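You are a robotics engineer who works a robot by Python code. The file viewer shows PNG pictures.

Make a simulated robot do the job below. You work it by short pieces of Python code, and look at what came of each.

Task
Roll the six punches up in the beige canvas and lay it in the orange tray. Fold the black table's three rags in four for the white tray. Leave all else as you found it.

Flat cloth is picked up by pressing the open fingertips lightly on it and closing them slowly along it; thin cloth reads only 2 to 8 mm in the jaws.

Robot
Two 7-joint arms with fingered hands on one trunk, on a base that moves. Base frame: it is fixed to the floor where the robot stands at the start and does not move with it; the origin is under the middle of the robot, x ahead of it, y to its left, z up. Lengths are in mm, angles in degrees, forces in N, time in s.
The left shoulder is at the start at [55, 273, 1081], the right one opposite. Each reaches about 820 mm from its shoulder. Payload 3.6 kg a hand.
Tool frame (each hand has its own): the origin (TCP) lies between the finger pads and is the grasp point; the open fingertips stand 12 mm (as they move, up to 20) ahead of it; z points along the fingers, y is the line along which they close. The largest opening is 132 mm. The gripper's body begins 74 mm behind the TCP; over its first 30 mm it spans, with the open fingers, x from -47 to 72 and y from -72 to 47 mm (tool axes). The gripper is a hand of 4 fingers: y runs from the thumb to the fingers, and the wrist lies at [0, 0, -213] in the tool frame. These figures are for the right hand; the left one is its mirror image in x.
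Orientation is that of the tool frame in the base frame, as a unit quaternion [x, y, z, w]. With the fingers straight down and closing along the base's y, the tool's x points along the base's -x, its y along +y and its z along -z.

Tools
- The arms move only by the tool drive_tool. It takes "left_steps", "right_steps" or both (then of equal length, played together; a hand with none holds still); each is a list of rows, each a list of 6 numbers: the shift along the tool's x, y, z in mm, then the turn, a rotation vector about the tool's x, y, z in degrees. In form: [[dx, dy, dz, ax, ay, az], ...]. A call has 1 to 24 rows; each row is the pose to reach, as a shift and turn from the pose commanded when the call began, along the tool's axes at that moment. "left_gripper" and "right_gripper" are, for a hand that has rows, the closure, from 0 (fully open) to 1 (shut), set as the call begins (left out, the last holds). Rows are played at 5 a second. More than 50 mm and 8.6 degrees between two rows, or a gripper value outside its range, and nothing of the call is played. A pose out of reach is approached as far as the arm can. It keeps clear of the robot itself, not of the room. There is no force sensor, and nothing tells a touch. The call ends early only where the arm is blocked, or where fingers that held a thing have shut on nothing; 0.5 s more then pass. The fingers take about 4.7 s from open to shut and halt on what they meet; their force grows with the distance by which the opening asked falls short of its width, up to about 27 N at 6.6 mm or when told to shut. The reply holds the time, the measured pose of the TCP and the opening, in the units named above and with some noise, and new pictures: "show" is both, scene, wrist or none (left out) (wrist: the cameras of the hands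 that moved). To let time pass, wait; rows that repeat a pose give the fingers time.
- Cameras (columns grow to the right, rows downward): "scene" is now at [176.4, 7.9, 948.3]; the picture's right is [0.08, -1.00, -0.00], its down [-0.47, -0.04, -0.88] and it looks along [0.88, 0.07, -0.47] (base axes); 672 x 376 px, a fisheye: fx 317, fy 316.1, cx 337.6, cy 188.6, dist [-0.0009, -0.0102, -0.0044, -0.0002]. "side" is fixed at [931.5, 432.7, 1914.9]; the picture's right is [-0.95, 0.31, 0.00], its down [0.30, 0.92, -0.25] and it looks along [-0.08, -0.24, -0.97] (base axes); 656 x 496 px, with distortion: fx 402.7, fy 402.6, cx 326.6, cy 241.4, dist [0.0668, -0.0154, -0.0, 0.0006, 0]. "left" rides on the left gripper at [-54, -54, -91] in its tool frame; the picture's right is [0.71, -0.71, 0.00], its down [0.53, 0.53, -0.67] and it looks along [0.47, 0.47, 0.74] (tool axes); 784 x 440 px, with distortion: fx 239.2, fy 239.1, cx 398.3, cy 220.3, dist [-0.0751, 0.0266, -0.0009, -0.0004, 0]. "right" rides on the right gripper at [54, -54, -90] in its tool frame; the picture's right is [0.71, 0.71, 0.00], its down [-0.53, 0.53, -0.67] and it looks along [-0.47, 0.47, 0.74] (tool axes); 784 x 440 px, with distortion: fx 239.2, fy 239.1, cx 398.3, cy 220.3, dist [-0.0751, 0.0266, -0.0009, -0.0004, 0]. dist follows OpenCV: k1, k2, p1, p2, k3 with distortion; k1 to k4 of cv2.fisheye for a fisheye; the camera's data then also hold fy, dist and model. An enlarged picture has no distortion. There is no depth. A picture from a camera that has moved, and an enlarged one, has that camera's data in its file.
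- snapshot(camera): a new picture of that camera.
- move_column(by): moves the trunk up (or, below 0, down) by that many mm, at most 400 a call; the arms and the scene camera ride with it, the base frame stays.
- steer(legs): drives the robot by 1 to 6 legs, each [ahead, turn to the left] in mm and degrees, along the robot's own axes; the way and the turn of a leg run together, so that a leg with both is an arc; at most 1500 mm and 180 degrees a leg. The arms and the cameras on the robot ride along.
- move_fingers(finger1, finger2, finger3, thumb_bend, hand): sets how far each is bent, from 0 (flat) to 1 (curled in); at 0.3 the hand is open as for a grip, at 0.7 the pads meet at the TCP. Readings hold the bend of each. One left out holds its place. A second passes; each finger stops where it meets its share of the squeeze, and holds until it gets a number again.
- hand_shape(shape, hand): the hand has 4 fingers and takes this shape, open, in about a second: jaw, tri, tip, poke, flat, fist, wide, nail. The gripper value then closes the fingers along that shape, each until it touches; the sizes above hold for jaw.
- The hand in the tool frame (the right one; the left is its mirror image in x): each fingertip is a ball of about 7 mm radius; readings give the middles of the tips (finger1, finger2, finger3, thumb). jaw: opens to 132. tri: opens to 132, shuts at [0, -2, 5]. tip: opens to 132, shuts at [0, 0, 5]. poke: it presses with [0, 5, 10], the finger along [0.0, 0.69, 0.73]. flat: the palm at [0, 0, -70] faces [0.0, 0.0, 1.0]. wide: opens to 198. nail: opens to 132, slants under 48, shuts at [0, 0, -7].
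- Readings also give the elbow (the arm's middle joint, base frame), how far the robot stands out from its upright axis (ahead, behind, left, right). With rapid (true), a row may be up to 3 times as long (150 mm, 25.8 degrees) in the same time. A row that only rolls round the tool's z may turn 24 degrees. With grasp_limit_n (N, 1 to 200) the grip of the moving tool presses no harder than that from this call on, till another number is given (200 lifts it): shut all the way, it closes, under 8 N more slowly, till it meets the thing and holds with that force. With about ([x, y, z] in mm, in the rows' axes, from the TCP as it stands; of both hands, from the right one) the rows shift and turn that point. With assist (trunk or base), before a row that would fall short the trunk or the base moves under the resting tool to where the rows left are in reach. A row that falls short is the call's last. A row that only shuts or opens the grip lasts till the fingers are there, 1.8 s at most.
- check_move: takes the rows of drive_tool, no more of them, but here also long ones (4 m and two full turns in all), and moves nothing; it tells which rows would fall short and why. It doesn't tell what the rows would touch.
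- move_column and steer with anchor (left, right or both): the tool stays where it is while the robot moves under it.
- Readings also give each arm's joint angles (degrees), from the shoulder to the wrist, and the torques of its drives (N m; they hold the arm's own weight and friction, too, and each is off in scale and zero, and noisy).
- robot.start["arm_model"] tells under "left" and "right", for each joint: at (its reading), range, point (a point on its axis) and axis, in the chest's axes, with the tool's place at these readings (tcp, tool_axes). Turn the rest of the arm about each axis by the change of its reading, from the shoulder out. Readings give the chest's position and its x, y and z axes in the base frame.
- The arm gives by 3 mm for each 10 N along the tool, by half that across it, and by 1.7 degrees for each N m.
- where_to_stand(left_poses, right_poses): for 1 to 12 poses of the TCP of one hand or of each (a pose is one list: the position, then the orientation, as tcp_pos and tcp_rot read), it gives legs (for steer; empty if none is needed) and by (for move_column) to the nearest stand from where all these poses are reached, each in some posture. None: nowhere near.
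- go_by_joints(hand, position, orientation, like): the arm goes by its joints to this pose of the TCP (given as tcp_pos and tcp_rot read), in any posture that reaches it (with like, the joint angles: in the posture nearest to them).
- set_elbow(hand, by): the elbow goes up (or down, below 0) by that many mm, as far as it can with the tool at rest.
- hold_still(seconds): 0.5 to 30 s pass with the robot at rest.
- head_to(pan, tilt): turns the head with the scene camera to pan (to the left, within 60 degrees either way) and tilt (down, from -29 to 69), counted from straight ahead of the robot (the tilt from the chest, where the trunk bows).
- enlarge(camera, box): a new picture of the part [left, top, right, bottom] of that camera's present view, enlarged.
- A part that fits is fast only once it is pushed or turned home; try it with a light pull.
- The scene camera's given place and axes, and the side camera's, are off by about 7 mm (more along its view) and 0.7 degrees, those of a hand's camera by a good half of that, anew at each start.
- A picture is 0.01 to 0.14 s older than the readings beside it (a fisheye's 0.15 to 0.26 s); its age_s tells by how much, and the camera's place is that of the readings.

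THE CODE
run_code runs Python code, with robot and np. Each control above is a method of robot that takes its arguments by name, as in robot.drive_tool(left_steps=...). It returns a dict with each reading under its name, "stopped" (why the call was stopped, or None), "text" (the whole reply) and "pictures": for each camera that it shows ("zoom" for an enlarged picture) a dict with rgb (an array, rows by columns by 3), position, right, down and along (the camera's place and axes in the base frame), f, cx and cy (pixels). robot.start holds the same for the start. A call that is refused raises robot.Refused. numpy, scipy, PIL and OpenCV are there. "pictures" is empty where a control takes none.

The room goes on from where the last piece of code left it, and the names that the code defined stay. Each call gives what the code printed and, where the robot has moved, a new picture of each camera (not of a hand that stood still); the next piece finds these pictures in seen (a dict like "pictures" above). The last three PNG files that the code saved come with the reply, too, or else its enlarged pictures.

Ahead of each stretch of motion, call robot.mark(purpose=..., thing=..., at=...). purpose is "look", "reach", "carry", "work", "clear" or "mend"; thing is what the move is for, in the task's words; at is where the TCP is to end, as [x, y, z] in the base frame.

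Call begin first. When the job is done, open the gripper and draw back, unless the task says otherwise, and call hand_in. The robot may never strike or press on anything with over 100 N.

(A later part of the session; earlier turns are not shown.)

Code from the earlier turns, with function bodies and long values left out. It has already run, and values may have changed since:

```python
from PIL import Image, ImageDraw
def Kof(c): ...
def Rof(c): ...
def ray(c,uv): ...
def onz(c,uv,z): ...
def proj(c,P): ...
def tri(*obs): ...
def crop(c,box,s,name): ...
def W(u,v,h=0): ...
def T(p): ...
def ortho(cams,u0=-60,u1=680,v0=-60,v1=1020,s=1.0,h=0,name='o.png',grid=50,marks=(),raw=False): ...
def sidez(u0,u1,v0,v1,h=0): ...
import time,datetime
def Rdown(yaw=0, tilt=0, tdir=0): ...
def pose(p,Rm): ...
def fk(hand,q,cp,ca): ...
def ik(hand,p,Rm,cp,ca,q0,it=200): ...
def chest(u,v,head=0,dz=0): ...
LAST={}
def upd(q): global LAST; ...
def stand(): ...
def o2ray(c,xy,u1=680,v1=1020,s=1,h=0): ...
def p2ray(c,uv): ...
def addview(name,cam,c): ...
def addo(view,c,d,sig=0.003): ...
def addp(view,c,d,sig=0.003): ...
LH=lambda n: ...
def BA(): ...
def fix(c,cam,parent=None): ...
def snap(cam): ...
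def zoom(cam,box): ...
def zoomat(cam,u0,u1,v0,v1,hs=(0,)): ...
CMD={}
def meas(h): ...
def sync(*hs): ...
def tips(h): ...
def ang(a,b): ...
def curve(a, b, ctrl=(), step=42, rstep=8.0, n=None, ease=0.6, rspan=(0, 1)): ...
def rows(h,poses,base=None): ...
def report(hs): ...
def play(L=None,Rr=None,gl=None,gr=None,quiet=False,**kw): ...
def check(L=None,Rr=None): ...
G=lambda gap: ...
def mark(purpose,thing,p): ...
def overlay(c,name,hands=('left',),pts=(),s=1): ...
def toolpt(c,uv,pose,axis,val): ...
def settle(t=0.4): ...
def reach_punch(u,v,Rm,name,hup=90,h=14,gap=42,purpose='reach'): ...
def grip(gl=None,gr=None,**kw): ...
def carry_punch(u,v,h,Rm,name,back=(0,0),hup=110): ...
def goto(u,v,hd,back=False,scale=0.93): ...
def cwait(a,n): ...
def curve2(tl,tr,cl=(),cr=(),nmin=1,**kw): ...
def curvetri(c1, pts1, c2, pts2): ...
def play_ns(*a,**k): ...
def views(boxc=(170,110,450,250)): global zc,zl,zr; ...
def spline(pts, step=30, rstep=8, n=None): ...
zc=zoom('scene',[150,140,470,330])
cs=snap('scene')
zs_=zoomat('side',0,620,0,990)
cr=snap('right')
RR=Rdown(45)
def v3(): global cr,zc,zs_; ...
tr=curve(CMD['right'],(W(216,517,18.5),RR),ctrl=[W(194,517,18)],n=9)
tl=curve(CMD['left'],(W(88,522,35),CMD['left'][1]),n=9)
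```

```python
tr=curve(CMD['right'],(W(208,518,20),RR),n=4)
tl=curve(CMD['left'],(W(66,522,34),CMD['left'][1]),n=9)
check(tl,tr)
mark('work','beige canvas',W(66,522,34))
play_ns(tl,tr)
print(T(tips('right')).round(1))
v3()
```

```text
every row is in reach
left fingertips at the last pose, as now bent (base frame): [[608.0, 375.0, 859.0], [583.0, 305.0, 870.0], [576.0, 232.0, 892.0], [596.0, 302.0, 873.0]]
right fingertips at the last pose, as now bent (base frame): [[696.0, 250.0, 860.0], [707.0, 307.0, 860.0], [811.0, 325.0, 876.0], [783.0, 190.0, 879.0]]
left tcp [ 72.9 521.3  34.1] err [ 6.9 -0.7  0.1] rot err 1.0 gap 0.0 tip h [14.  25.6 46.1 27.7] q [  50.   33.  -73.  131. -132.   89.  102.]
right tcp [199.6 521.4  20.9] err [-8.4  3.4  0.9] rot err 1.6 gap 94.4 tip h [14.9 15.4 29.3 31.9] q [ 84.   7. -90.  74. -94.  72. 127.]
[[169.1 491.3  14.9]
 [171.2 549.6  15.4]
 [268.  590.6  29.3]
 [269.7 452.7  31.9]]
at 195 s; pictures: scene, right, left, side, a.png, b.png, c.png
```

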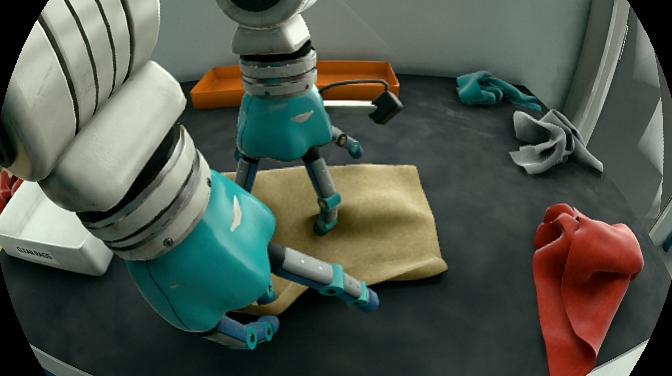

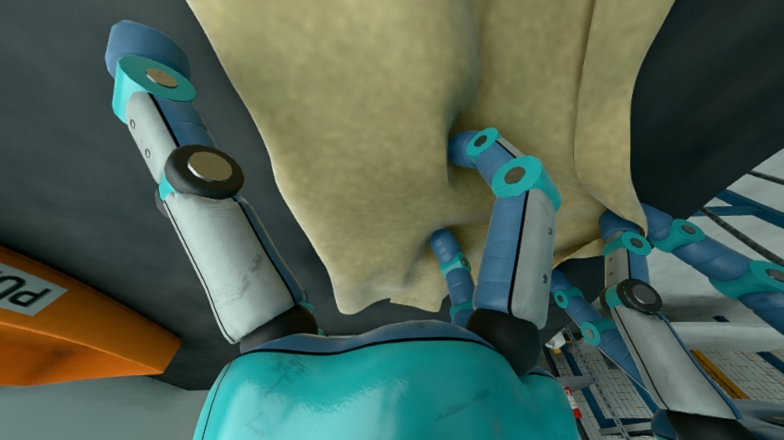

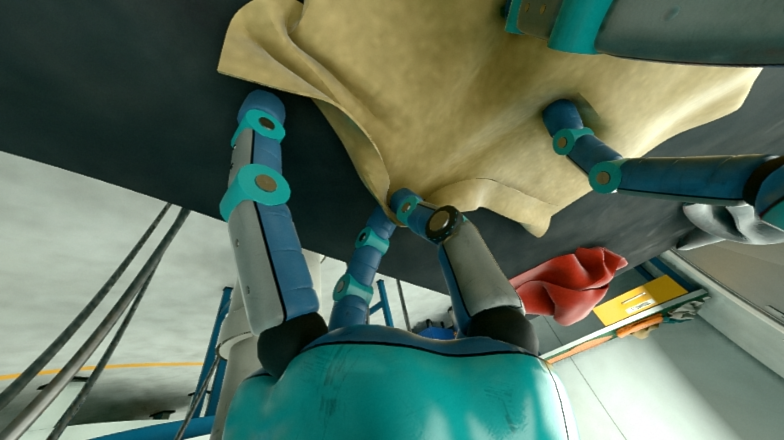

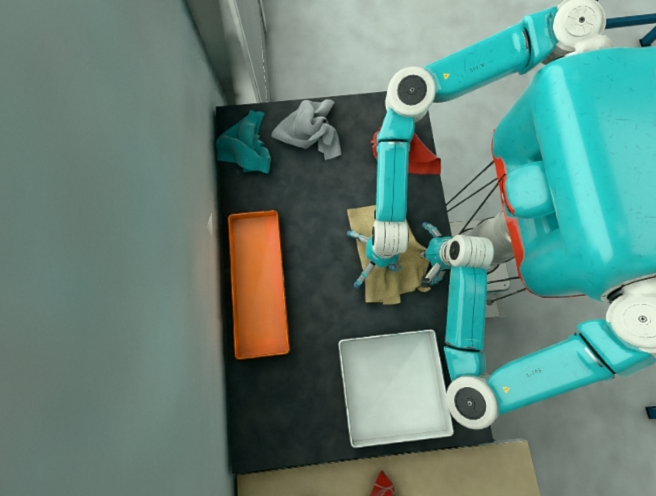

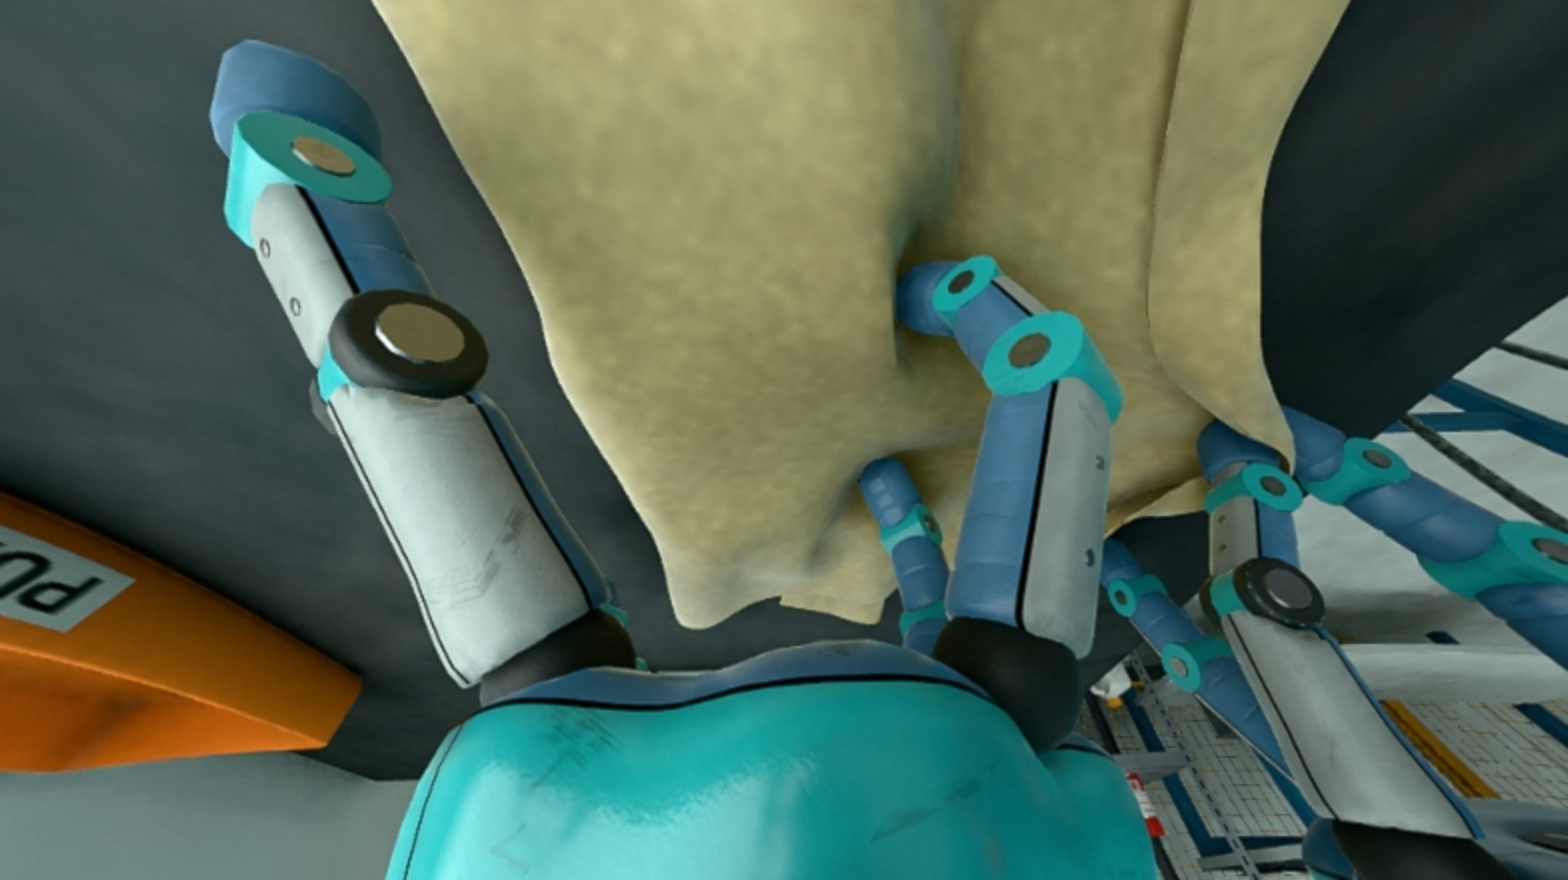

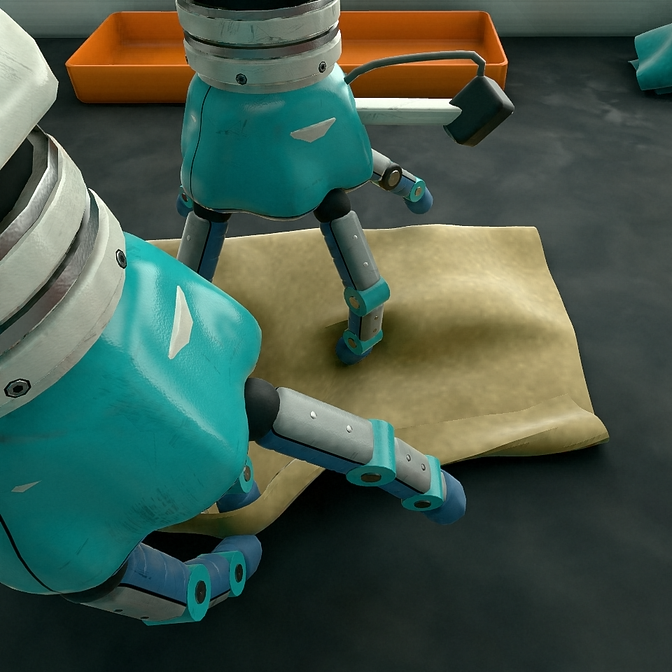

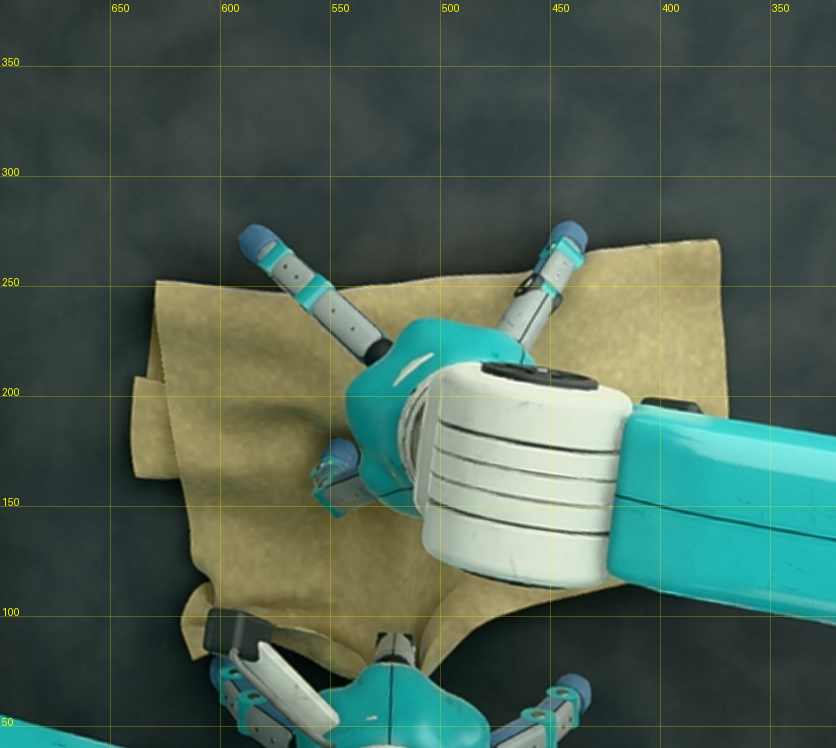

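```python
tr=curve(CMD['right'],(W(216,518,20),RR),n=9)
tl=curve(CMD['left'],(W(44,522,34),CMD['left'][1]),n=9)
check(tl,tr)
mark('work','beige canvas',W(44,522,34))
play_ns(tl,tr)
print(T(tips('right')).round(1))
v3()
```

```text
every row is in reach
left fingertips at the last pose, as now bent (base frame): [[586.0, 380.0, 859.0], [562.0, 309.0, 870.0], [554.0, 237.0, 892.0], [574.0, 307.0, 873.0]]
right fingertips at the last pose, as now bent (base frame): [[701.0, 247.0, 860.0], [716.0, 304.0, 860.0], [819.0, 324.0, 876.0], [791.0, 188.0, 879.0]]
left tcp [ 53.2 520.6  34.3] err [ 9.2 -1.4  0.3] rot err 1.4 gap 0.0 tip h [13.9 24.4 46.6 27.9] q [  49.   32.  -75.  134. -135.   91.  105.]
right tcp [205.9 522.6  19.9] err [-10.1   4.6  -0.1] rot err 1.7 gap 96.4 tip h [14.1 14.4 28.2 30.7] q [ 84.   7. -90.  72. -93.  72. 126.]
[[170.4 487.9  14.1]
 [178.2 550.4  14.4]
 [275.  591.1  28.2]
 [275.3 453.2  30.7]]
at 197 s; pictures: scene, right, left, side, a.png, b.png, c.png
```

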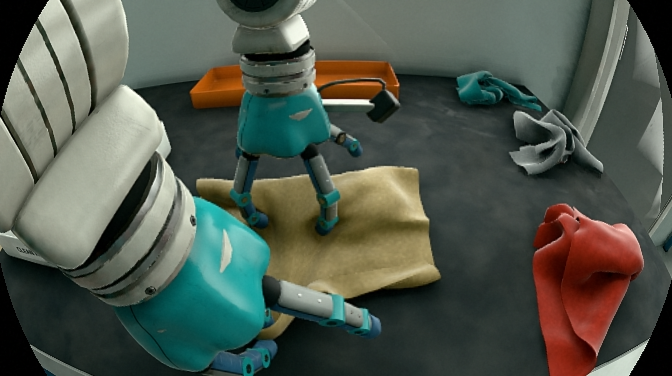

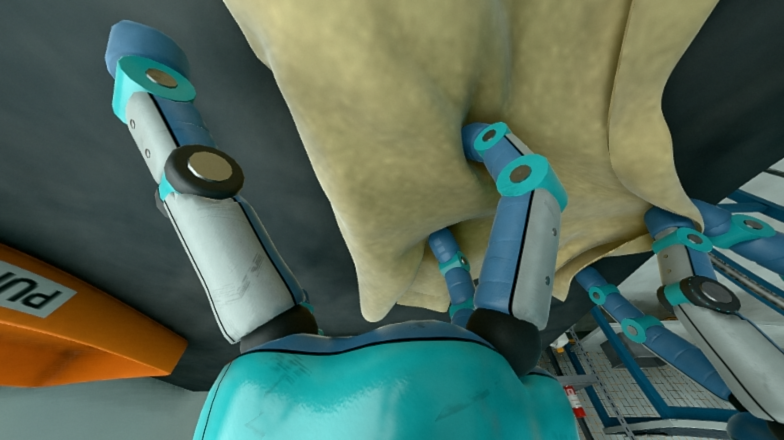

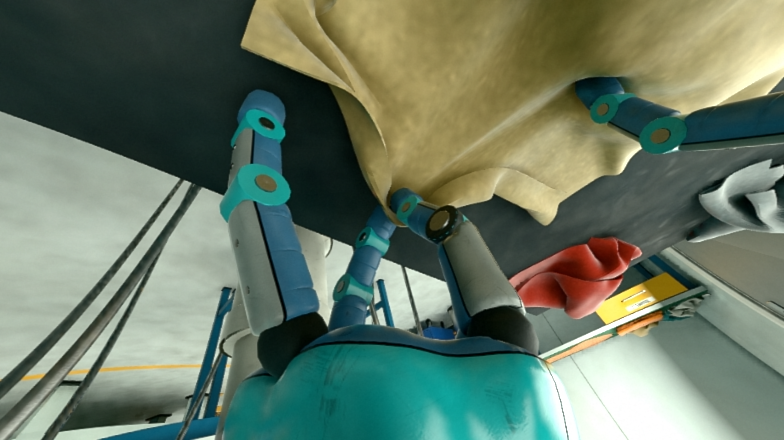

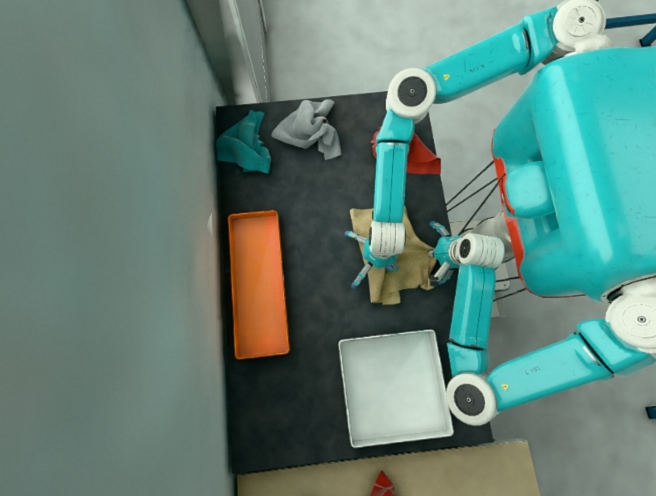

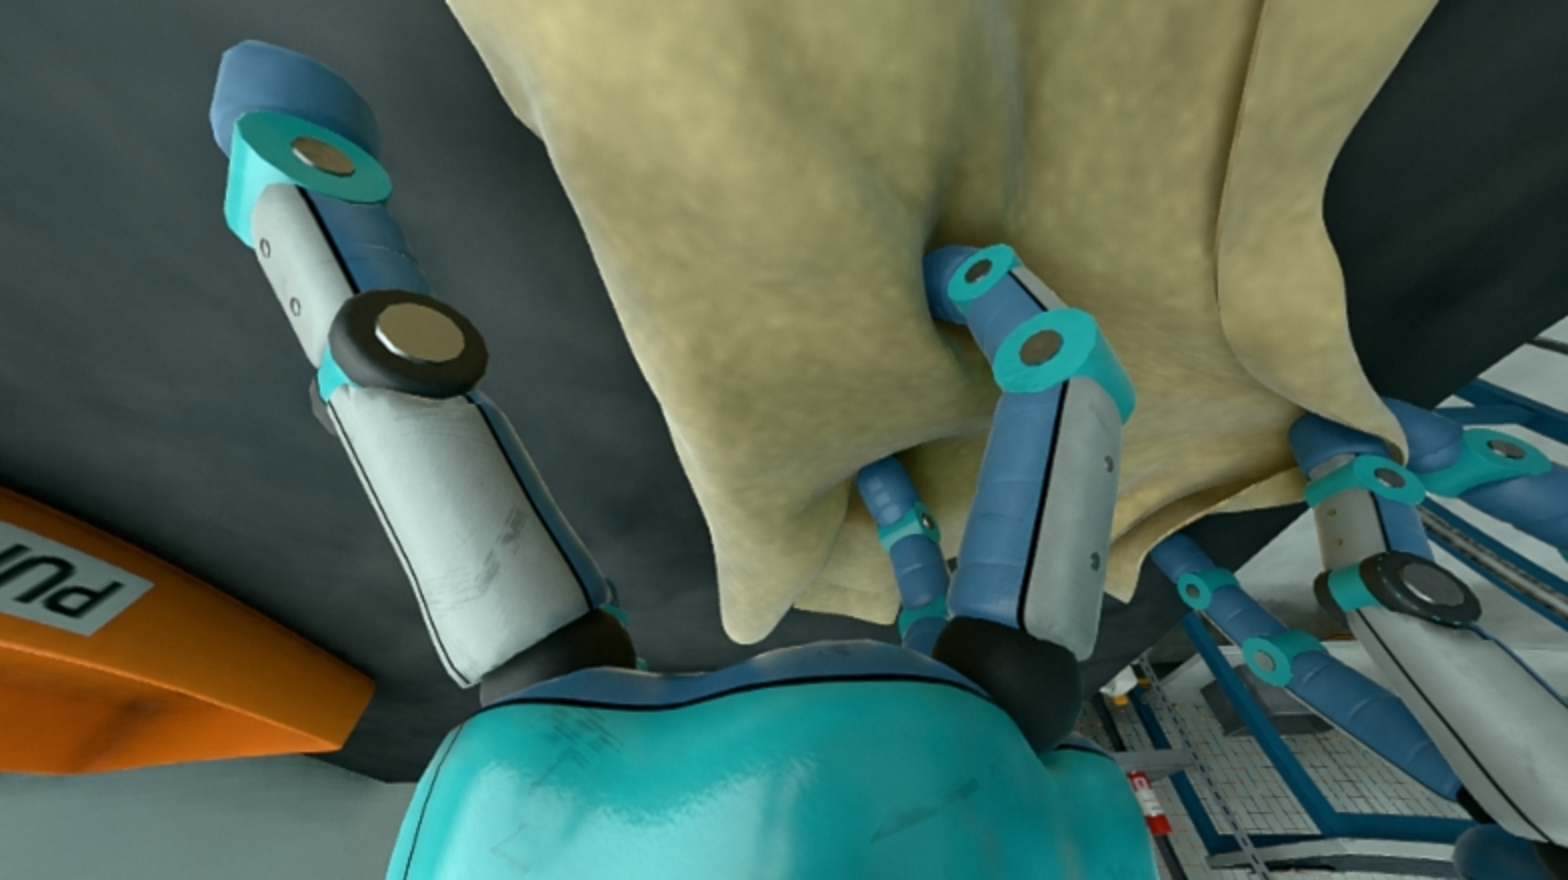

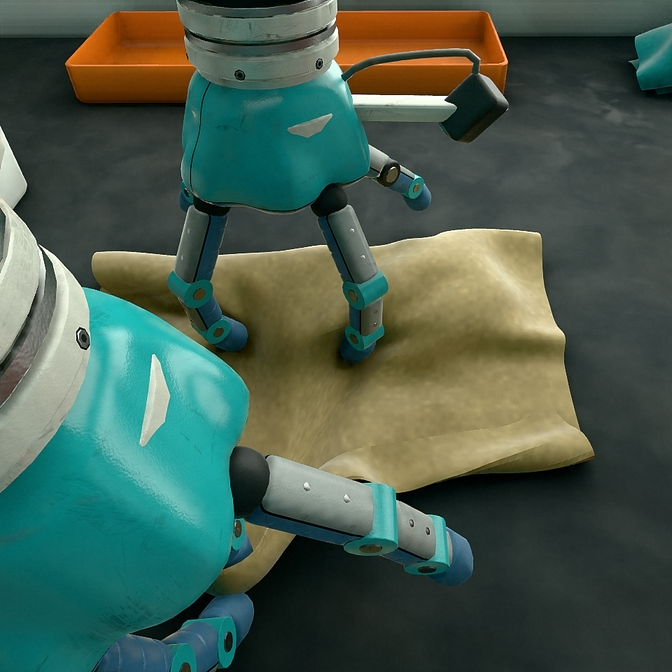

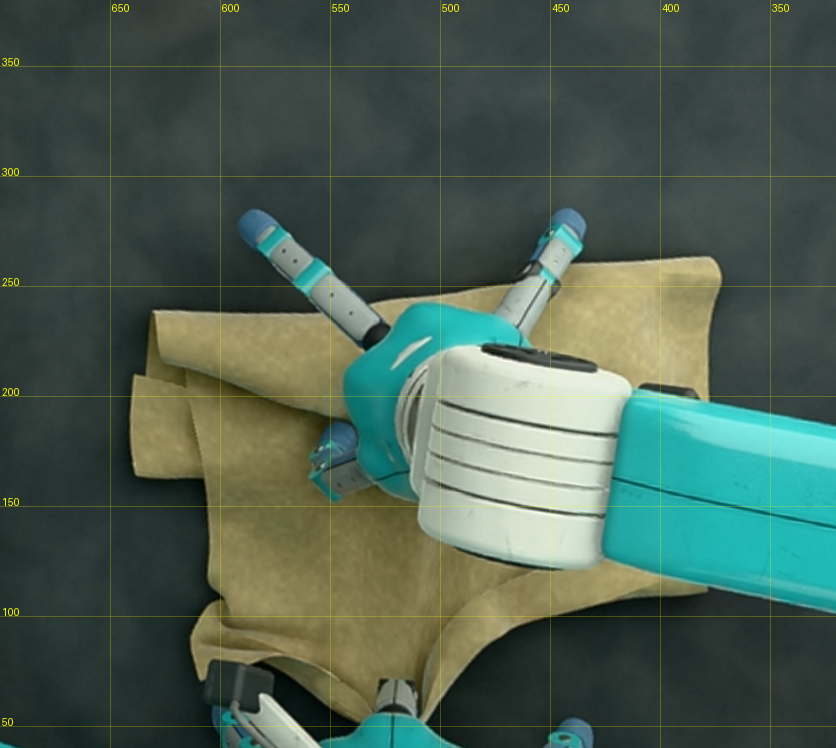

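```python
RRy=Rdown(51)
tr=curve(CMD['right'],(W(230,516,20),RRy),n=8)
tl=curve(CMD['left'],(W(40,505,34),CMD['left'][1]),n=8)
check(tl,tr)
mark('work','beige canvas',W(230,516,20))
play_ns(tl,tr)
print(T(tips('right')).round(1))
print(LAST['left_joint torques'],LAST['right_joint torques'])
v3()
```

```text
every row is in reach
left fingertips at the last pose, as now bent (base frame): [[579.0, 364.0, 859.0], [555.0, 293.0, 870.0], [547.0, 221.0, 892.0], [567.0, 291.0, 873.0]]
right fingertips at the last pose, as now bent (base frame): [[713.0, 235.0, 859.0], [726.0, 296.0, 860.0], [826.0, 327.0, 876.0], [813.0, 190.0, 879.0]]
left tcp [ 51.8 504.9  34.3] err [11.8 -0.1  0.3] rot err 2.0 gap 0.0 tip h [14.2 25.6 46.3 27.8] q [  50.   28.  -75.  132. -136.   93.  106.]
right tcp [214.9 521.1  21.2] err [-15.1   5.1   1.2] rot err 2.5 gap 100.0 tip h [16.4 16.4 28.7 31.2] q [ 84.   6. -89.  68. -92.  73. 118.]
[[178.3 477.1  16.4]
 [180.3 549.7  16.4]
 [277.  596.2  28.7]
 [291.  458.9  31.2]]
[3.26, -6.84, -1.96, 10.32, 6.39, -1.49, 0.15] [19.89, 15.51, 1.89, -10.21, -6.06, -0.99, -0.47]
at 200 s; pictures: scene, right, left, side, a.png, b.png, c.png
```

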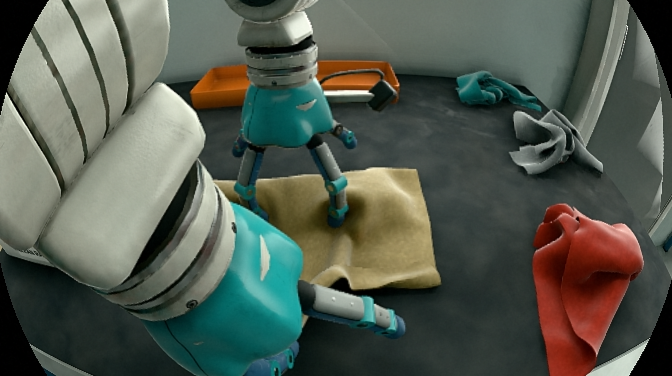

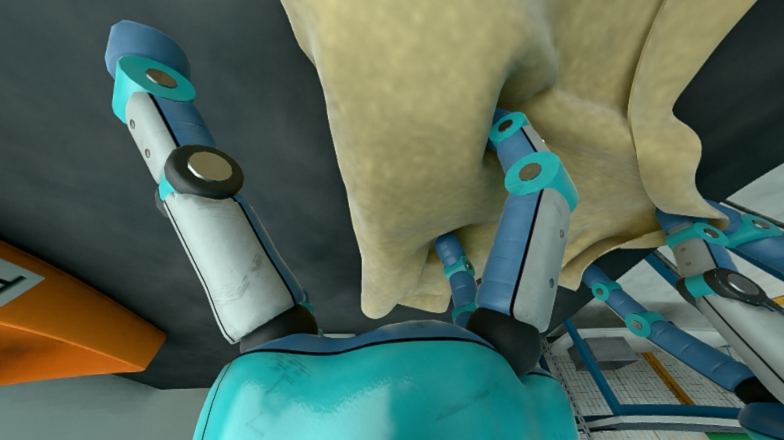

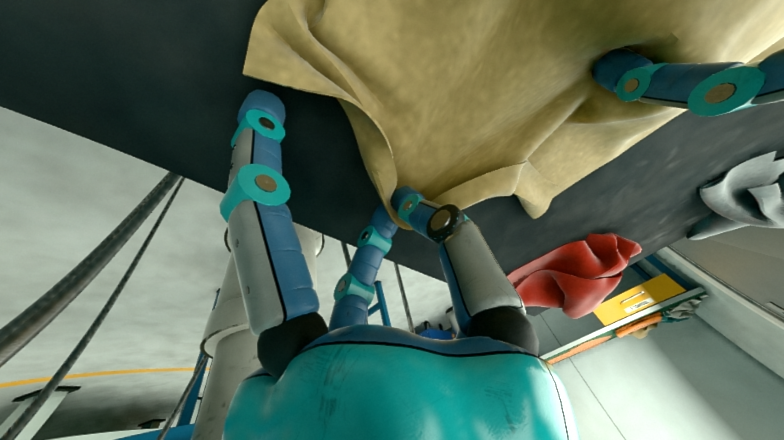

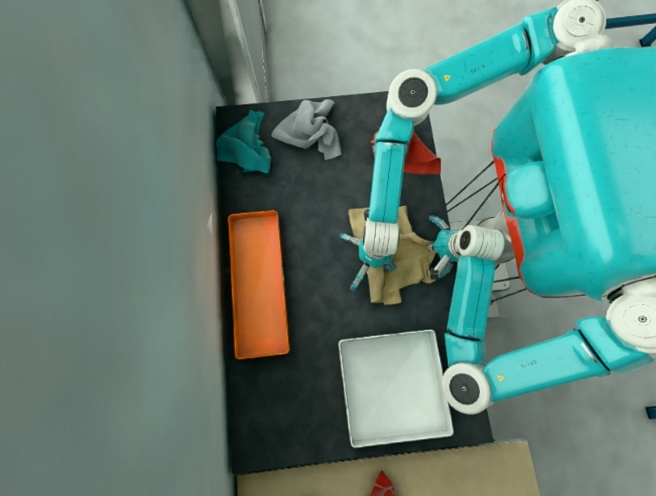

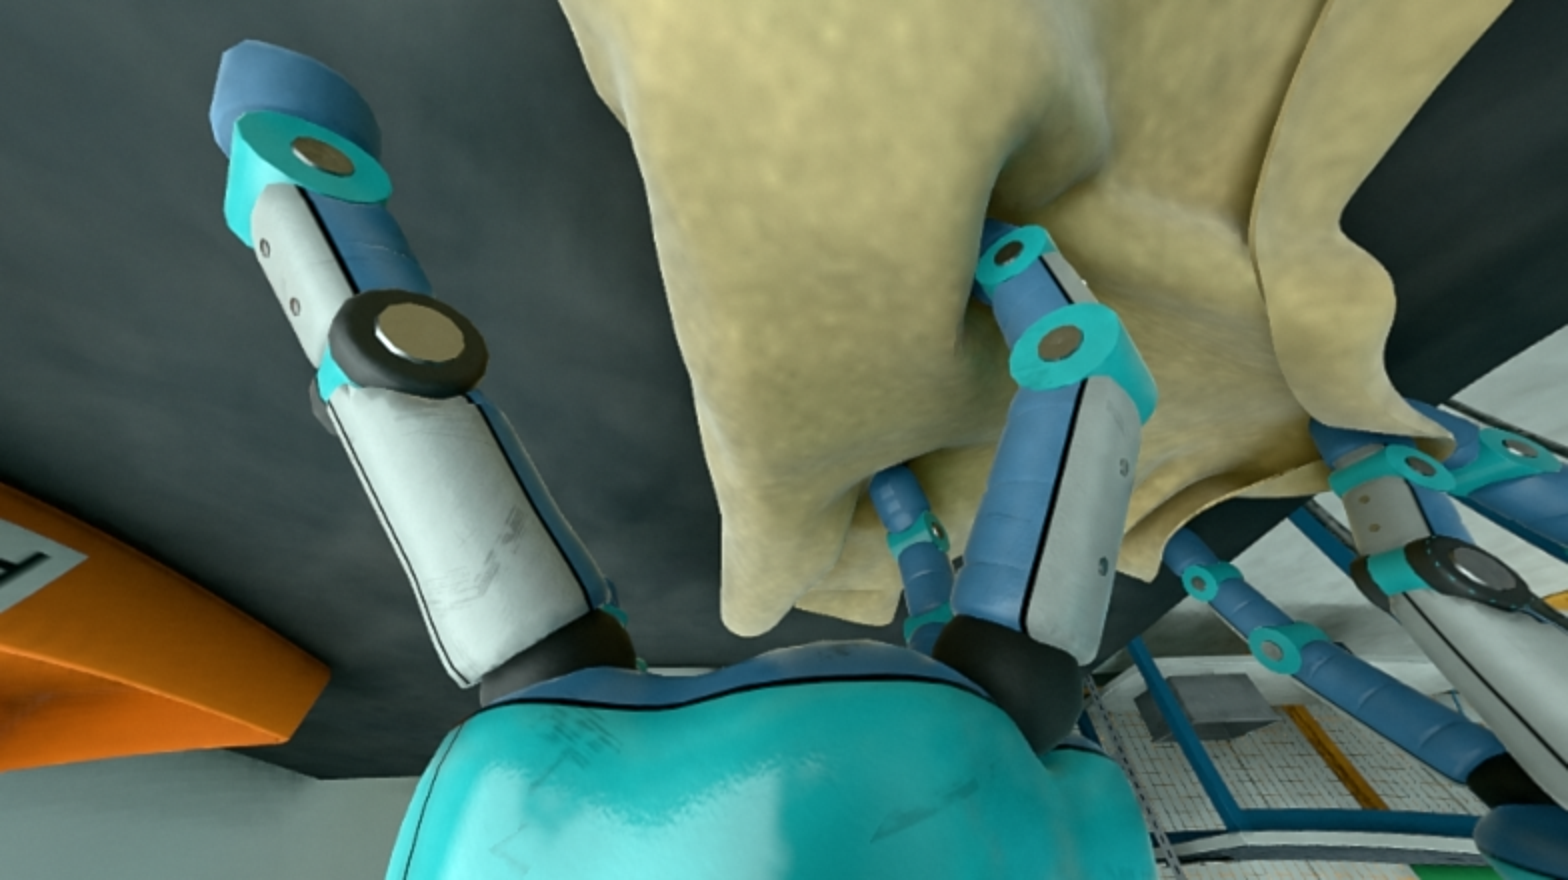

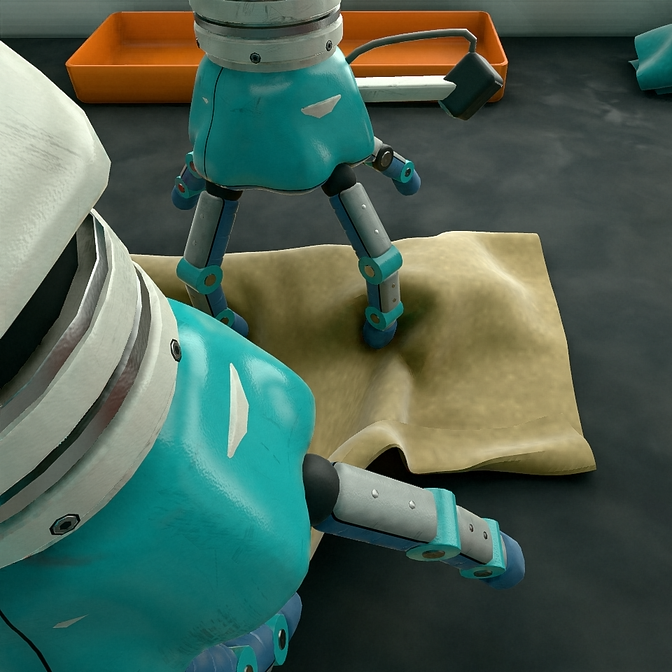

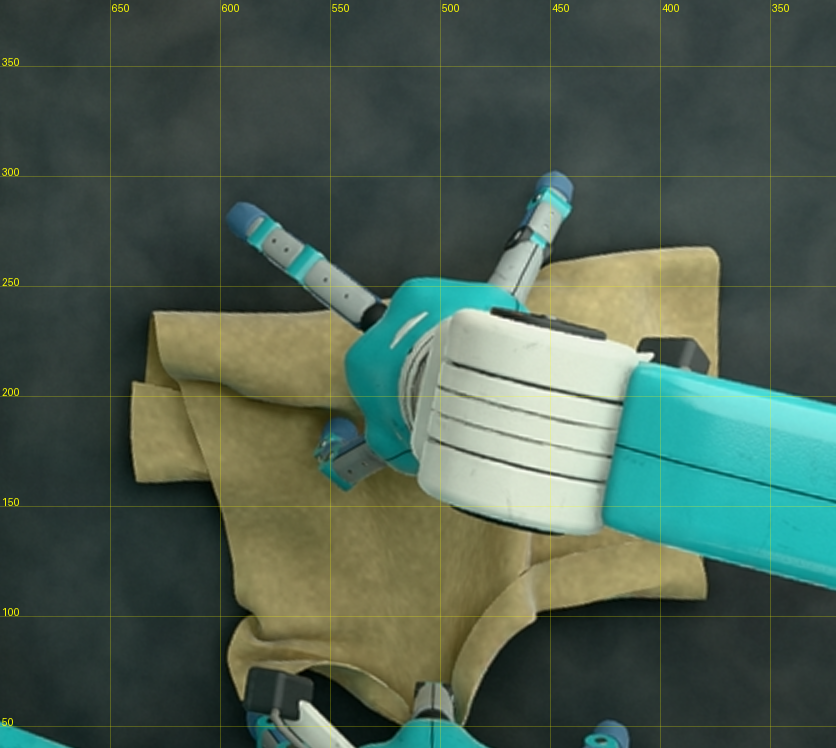

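```python
RRy=Rdown(49)
tr=curve(CMD['right'],(W(213,519,19.5),RRy),n=5)
tl=curve(CMD['left'],(W(50,512,34),CMD['left'][1]),n=5)
mark('reach','canvas roll',W(213,519,19.5))
play_ns(tl,tr)
print(T(tips('right')).round(1),LAST['left_joint torques'][4],LAST['right_joint torques'][4])
upd(robot.move_fingers(finger3=0.62,thumb_bend=0.62,hand='right'))
report(['left','right']);print(T(tips('right')).round(1),LAST['right_bend'],LAST['left_joint torques'][4],LAST['right_joint torques'][4])
v3()
```

```text
left tcp [ 54.2 511.5  33.8] err [ 4.2 -0.5 -0.2] rot err 0.7 gap 0.0 tip h [13.6 27.1 45.9 27.4] q [  50.   30.  -75.  133. -134.   91.  105.]
right tcp [207.3 521.4  19.5] err [-5.7  2.4  0. ] rot err 1.3 gap 97.2 tip h [13.6 14.2 28.  31.1] q [ 84.   7. -90.  72. -93.  72. 122.]
[[174.1 483.1  13.6]
 [178.6 546.2  14.2]
 [271.5 594.6  28. ]
 [281.3 456.9  31.1]] 2.43 -2.36
left tcp [ 54.5 511.3  33.8] err [ 4.5 -0.7 -0.2] rot err 0.6 gap 0.0 tip h [13.5 27.2 46.  27.4] q [  50.   30.  -75.  133. -134.   91.  105.]
right tcp [209.8 520.3  21.4] err [-3.2  1.3  1.9] rot err 0.8 gap 53.2 tip h [15.3 16.2 12.   9.8] q [ 84.   7. -90.  72. -94.  72. 123.]
[[174.2 480.6  15.3]
 [178.8 547.5  16.2]
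 [240.8 554.9  12. ]
 [240.1 493.6   9.8]] [0.41, 0.49, 0.46, 0.58] 2.54 -1.56
at 204 s; pictures: scene, right, left, side, a.png, b.png, c.png
```

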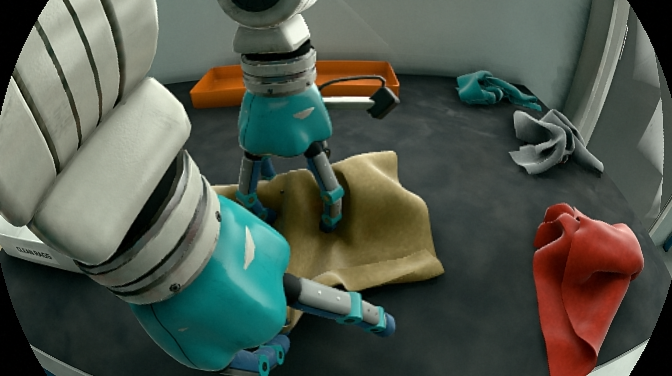

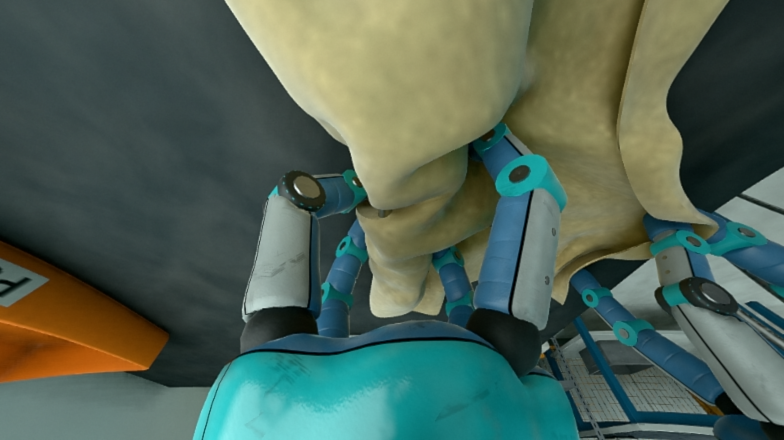

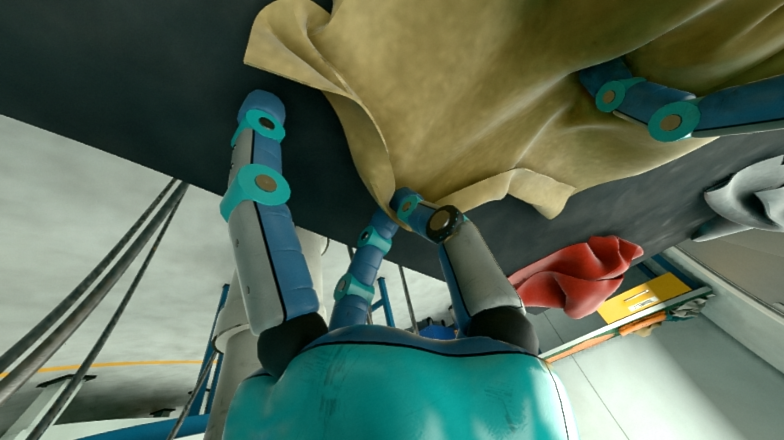

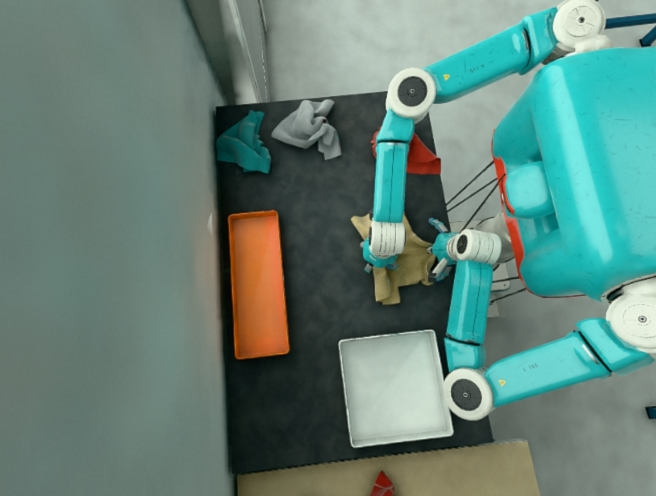

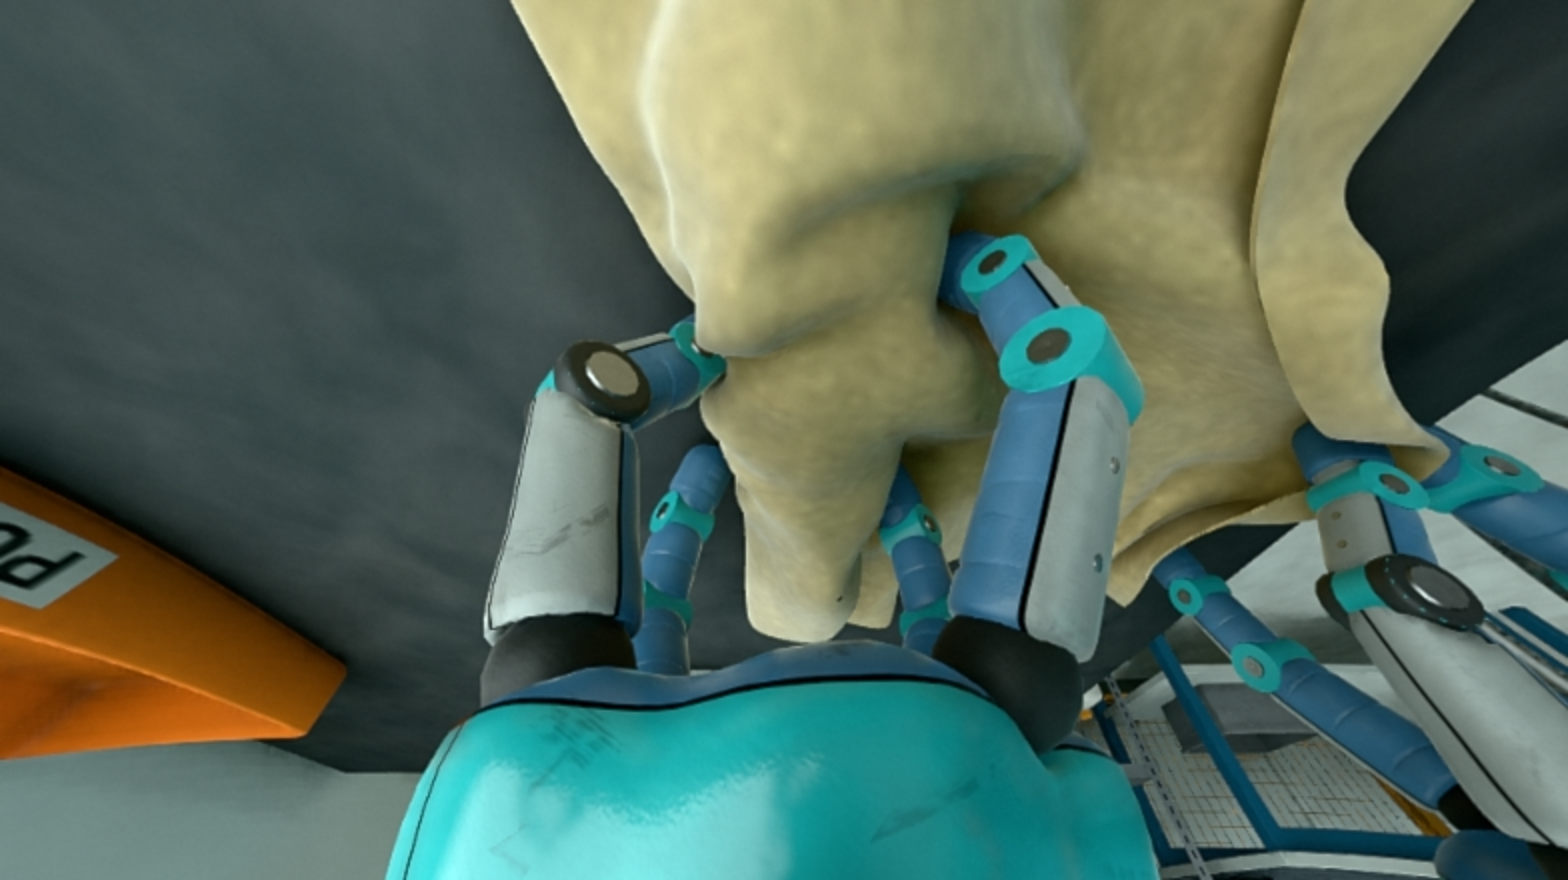

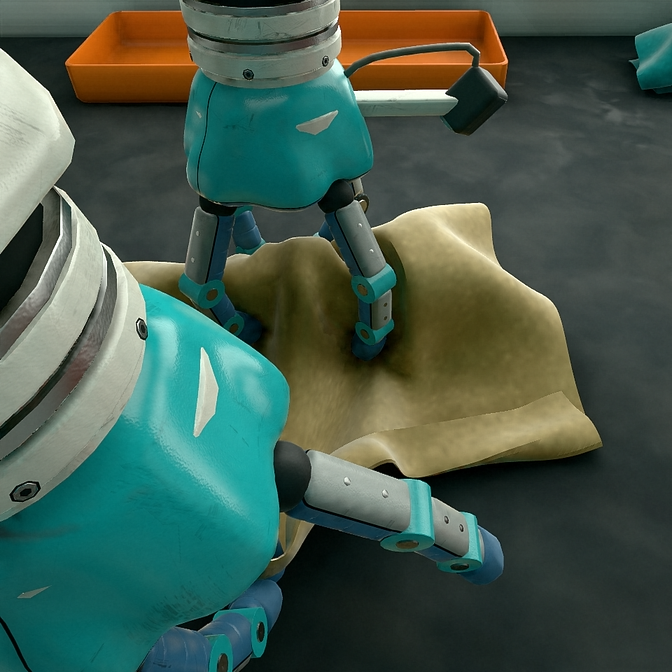

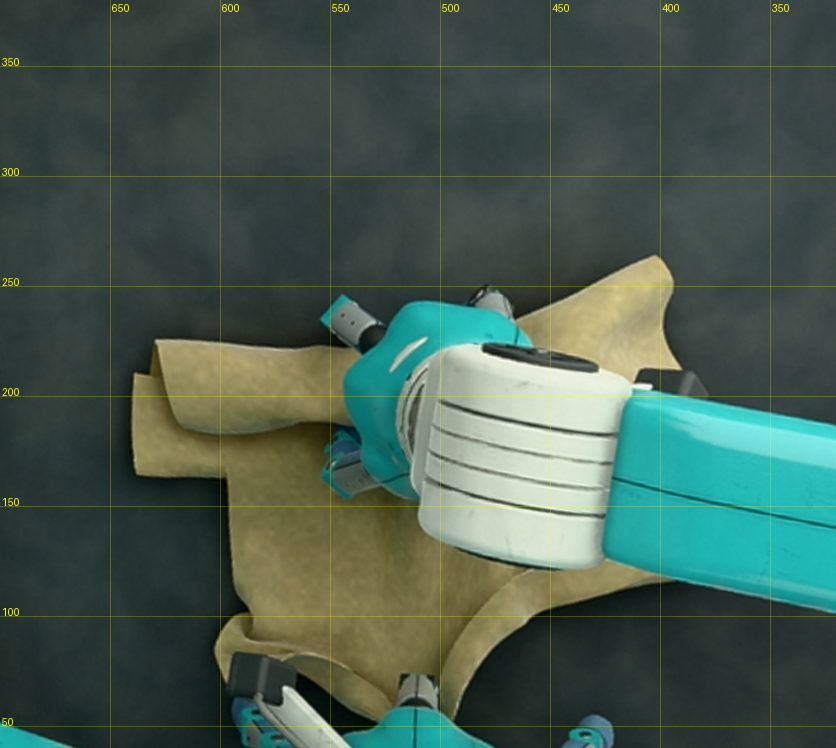

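```python
zr=zoom('right',[290,110,530,330]);overlay(zr,'a.png',hands=('right',))
zc=zoom('scene',(200,135,360,255));overlay(zc,'b.png',hands=('right',))
zl=zoom('left',[400,0,784,216]);overlay(zl,'c.png',hands=('right',))
q=upd(robot.hold_still(seconds=0.5)) if False else None
print(LAST['right_joint torques'])
```

```text
[13.47, 6.03, 2.9, -3.05, -1.56, -0.45, -0.27]
at 204 s; pictures: a.png, b.png, c.png
```

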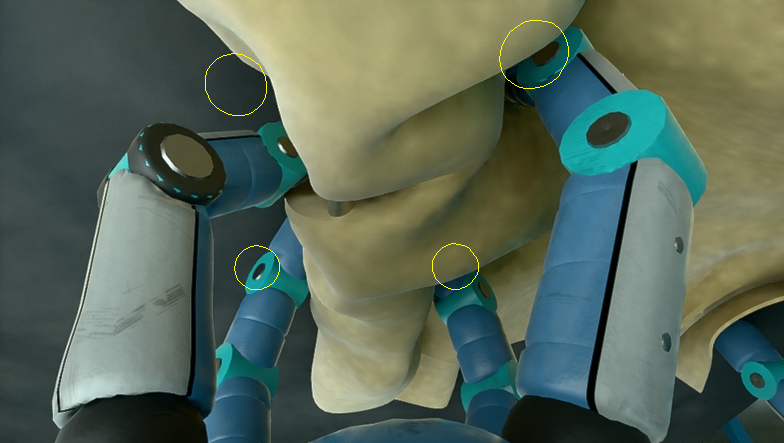

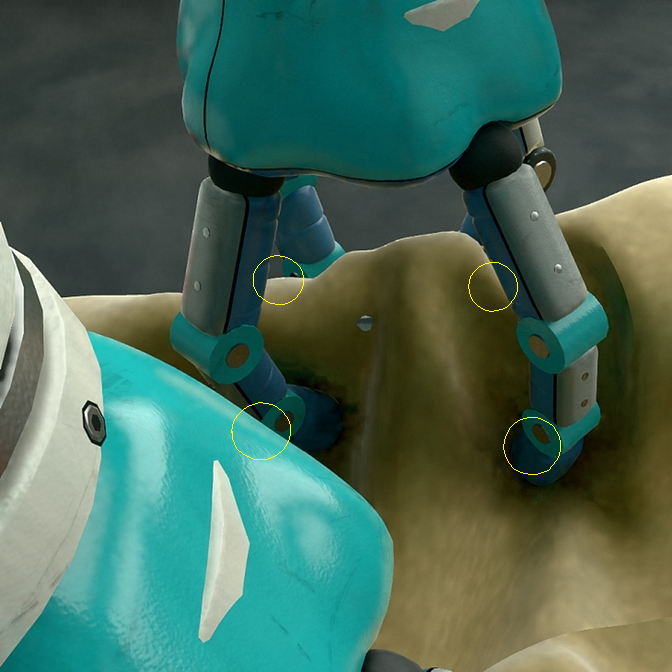

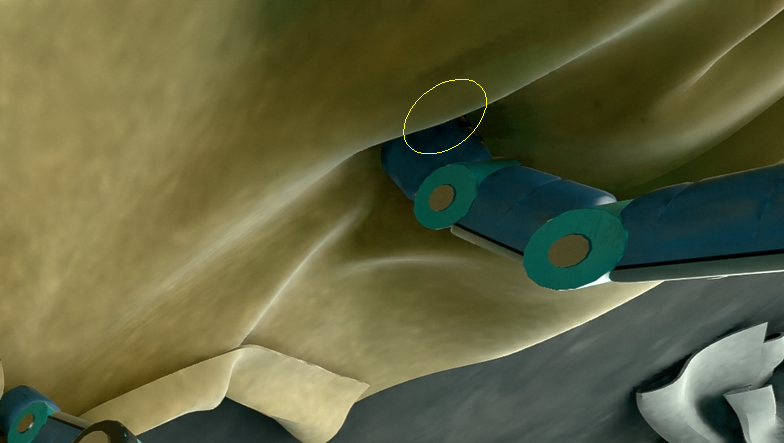

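```python
q=robot.snapshot(camera='right');print([k for k in q if k!='pictures']);
if 'right_fingertips' in q: upd(q)
report(['left','right']);print(T(tips('right')).round(1),LAST['right_bend'])
zr=zoom('right',[330,150,470,260]);overlay(zr,'a.png',hands=())
zc=zoom('scene',(255,160,325,230));overlay(zc,'b.png',hands=())
zs_=zoomat('side',100,300,360,660);ortho(zs_,100,300,360,660,3,15,'c.png')
```

```text
['stopped', 'text', 'taken']
left tcp [ 54.5 511.3  33.8] err [ 4.5 -0.7 -0.2] rot err 0.6 gap 0.0 tip h [13.5 27.2 46.  27.4] q [  50.   30.  -75.  133. -134.   91.  105.]
right tcp [209.8 520.3  21.4] err [-3.2  1.3  1.9] rot err 0.8 gap 53.2 tip h [15.3 16.2 12.   9.8] q [ 84.   7. -90.  72. -94.  72. 123.]
[[174.2 480.6  15.3]
 [178.8 547.5  16.2]
 [240.8 554.9  12. ]
 [240.1 493.6   9.8]] [0.41, 0.49, 0.46, 0.58]
at 204 s; pictures: a.png, b.png, c.png
```

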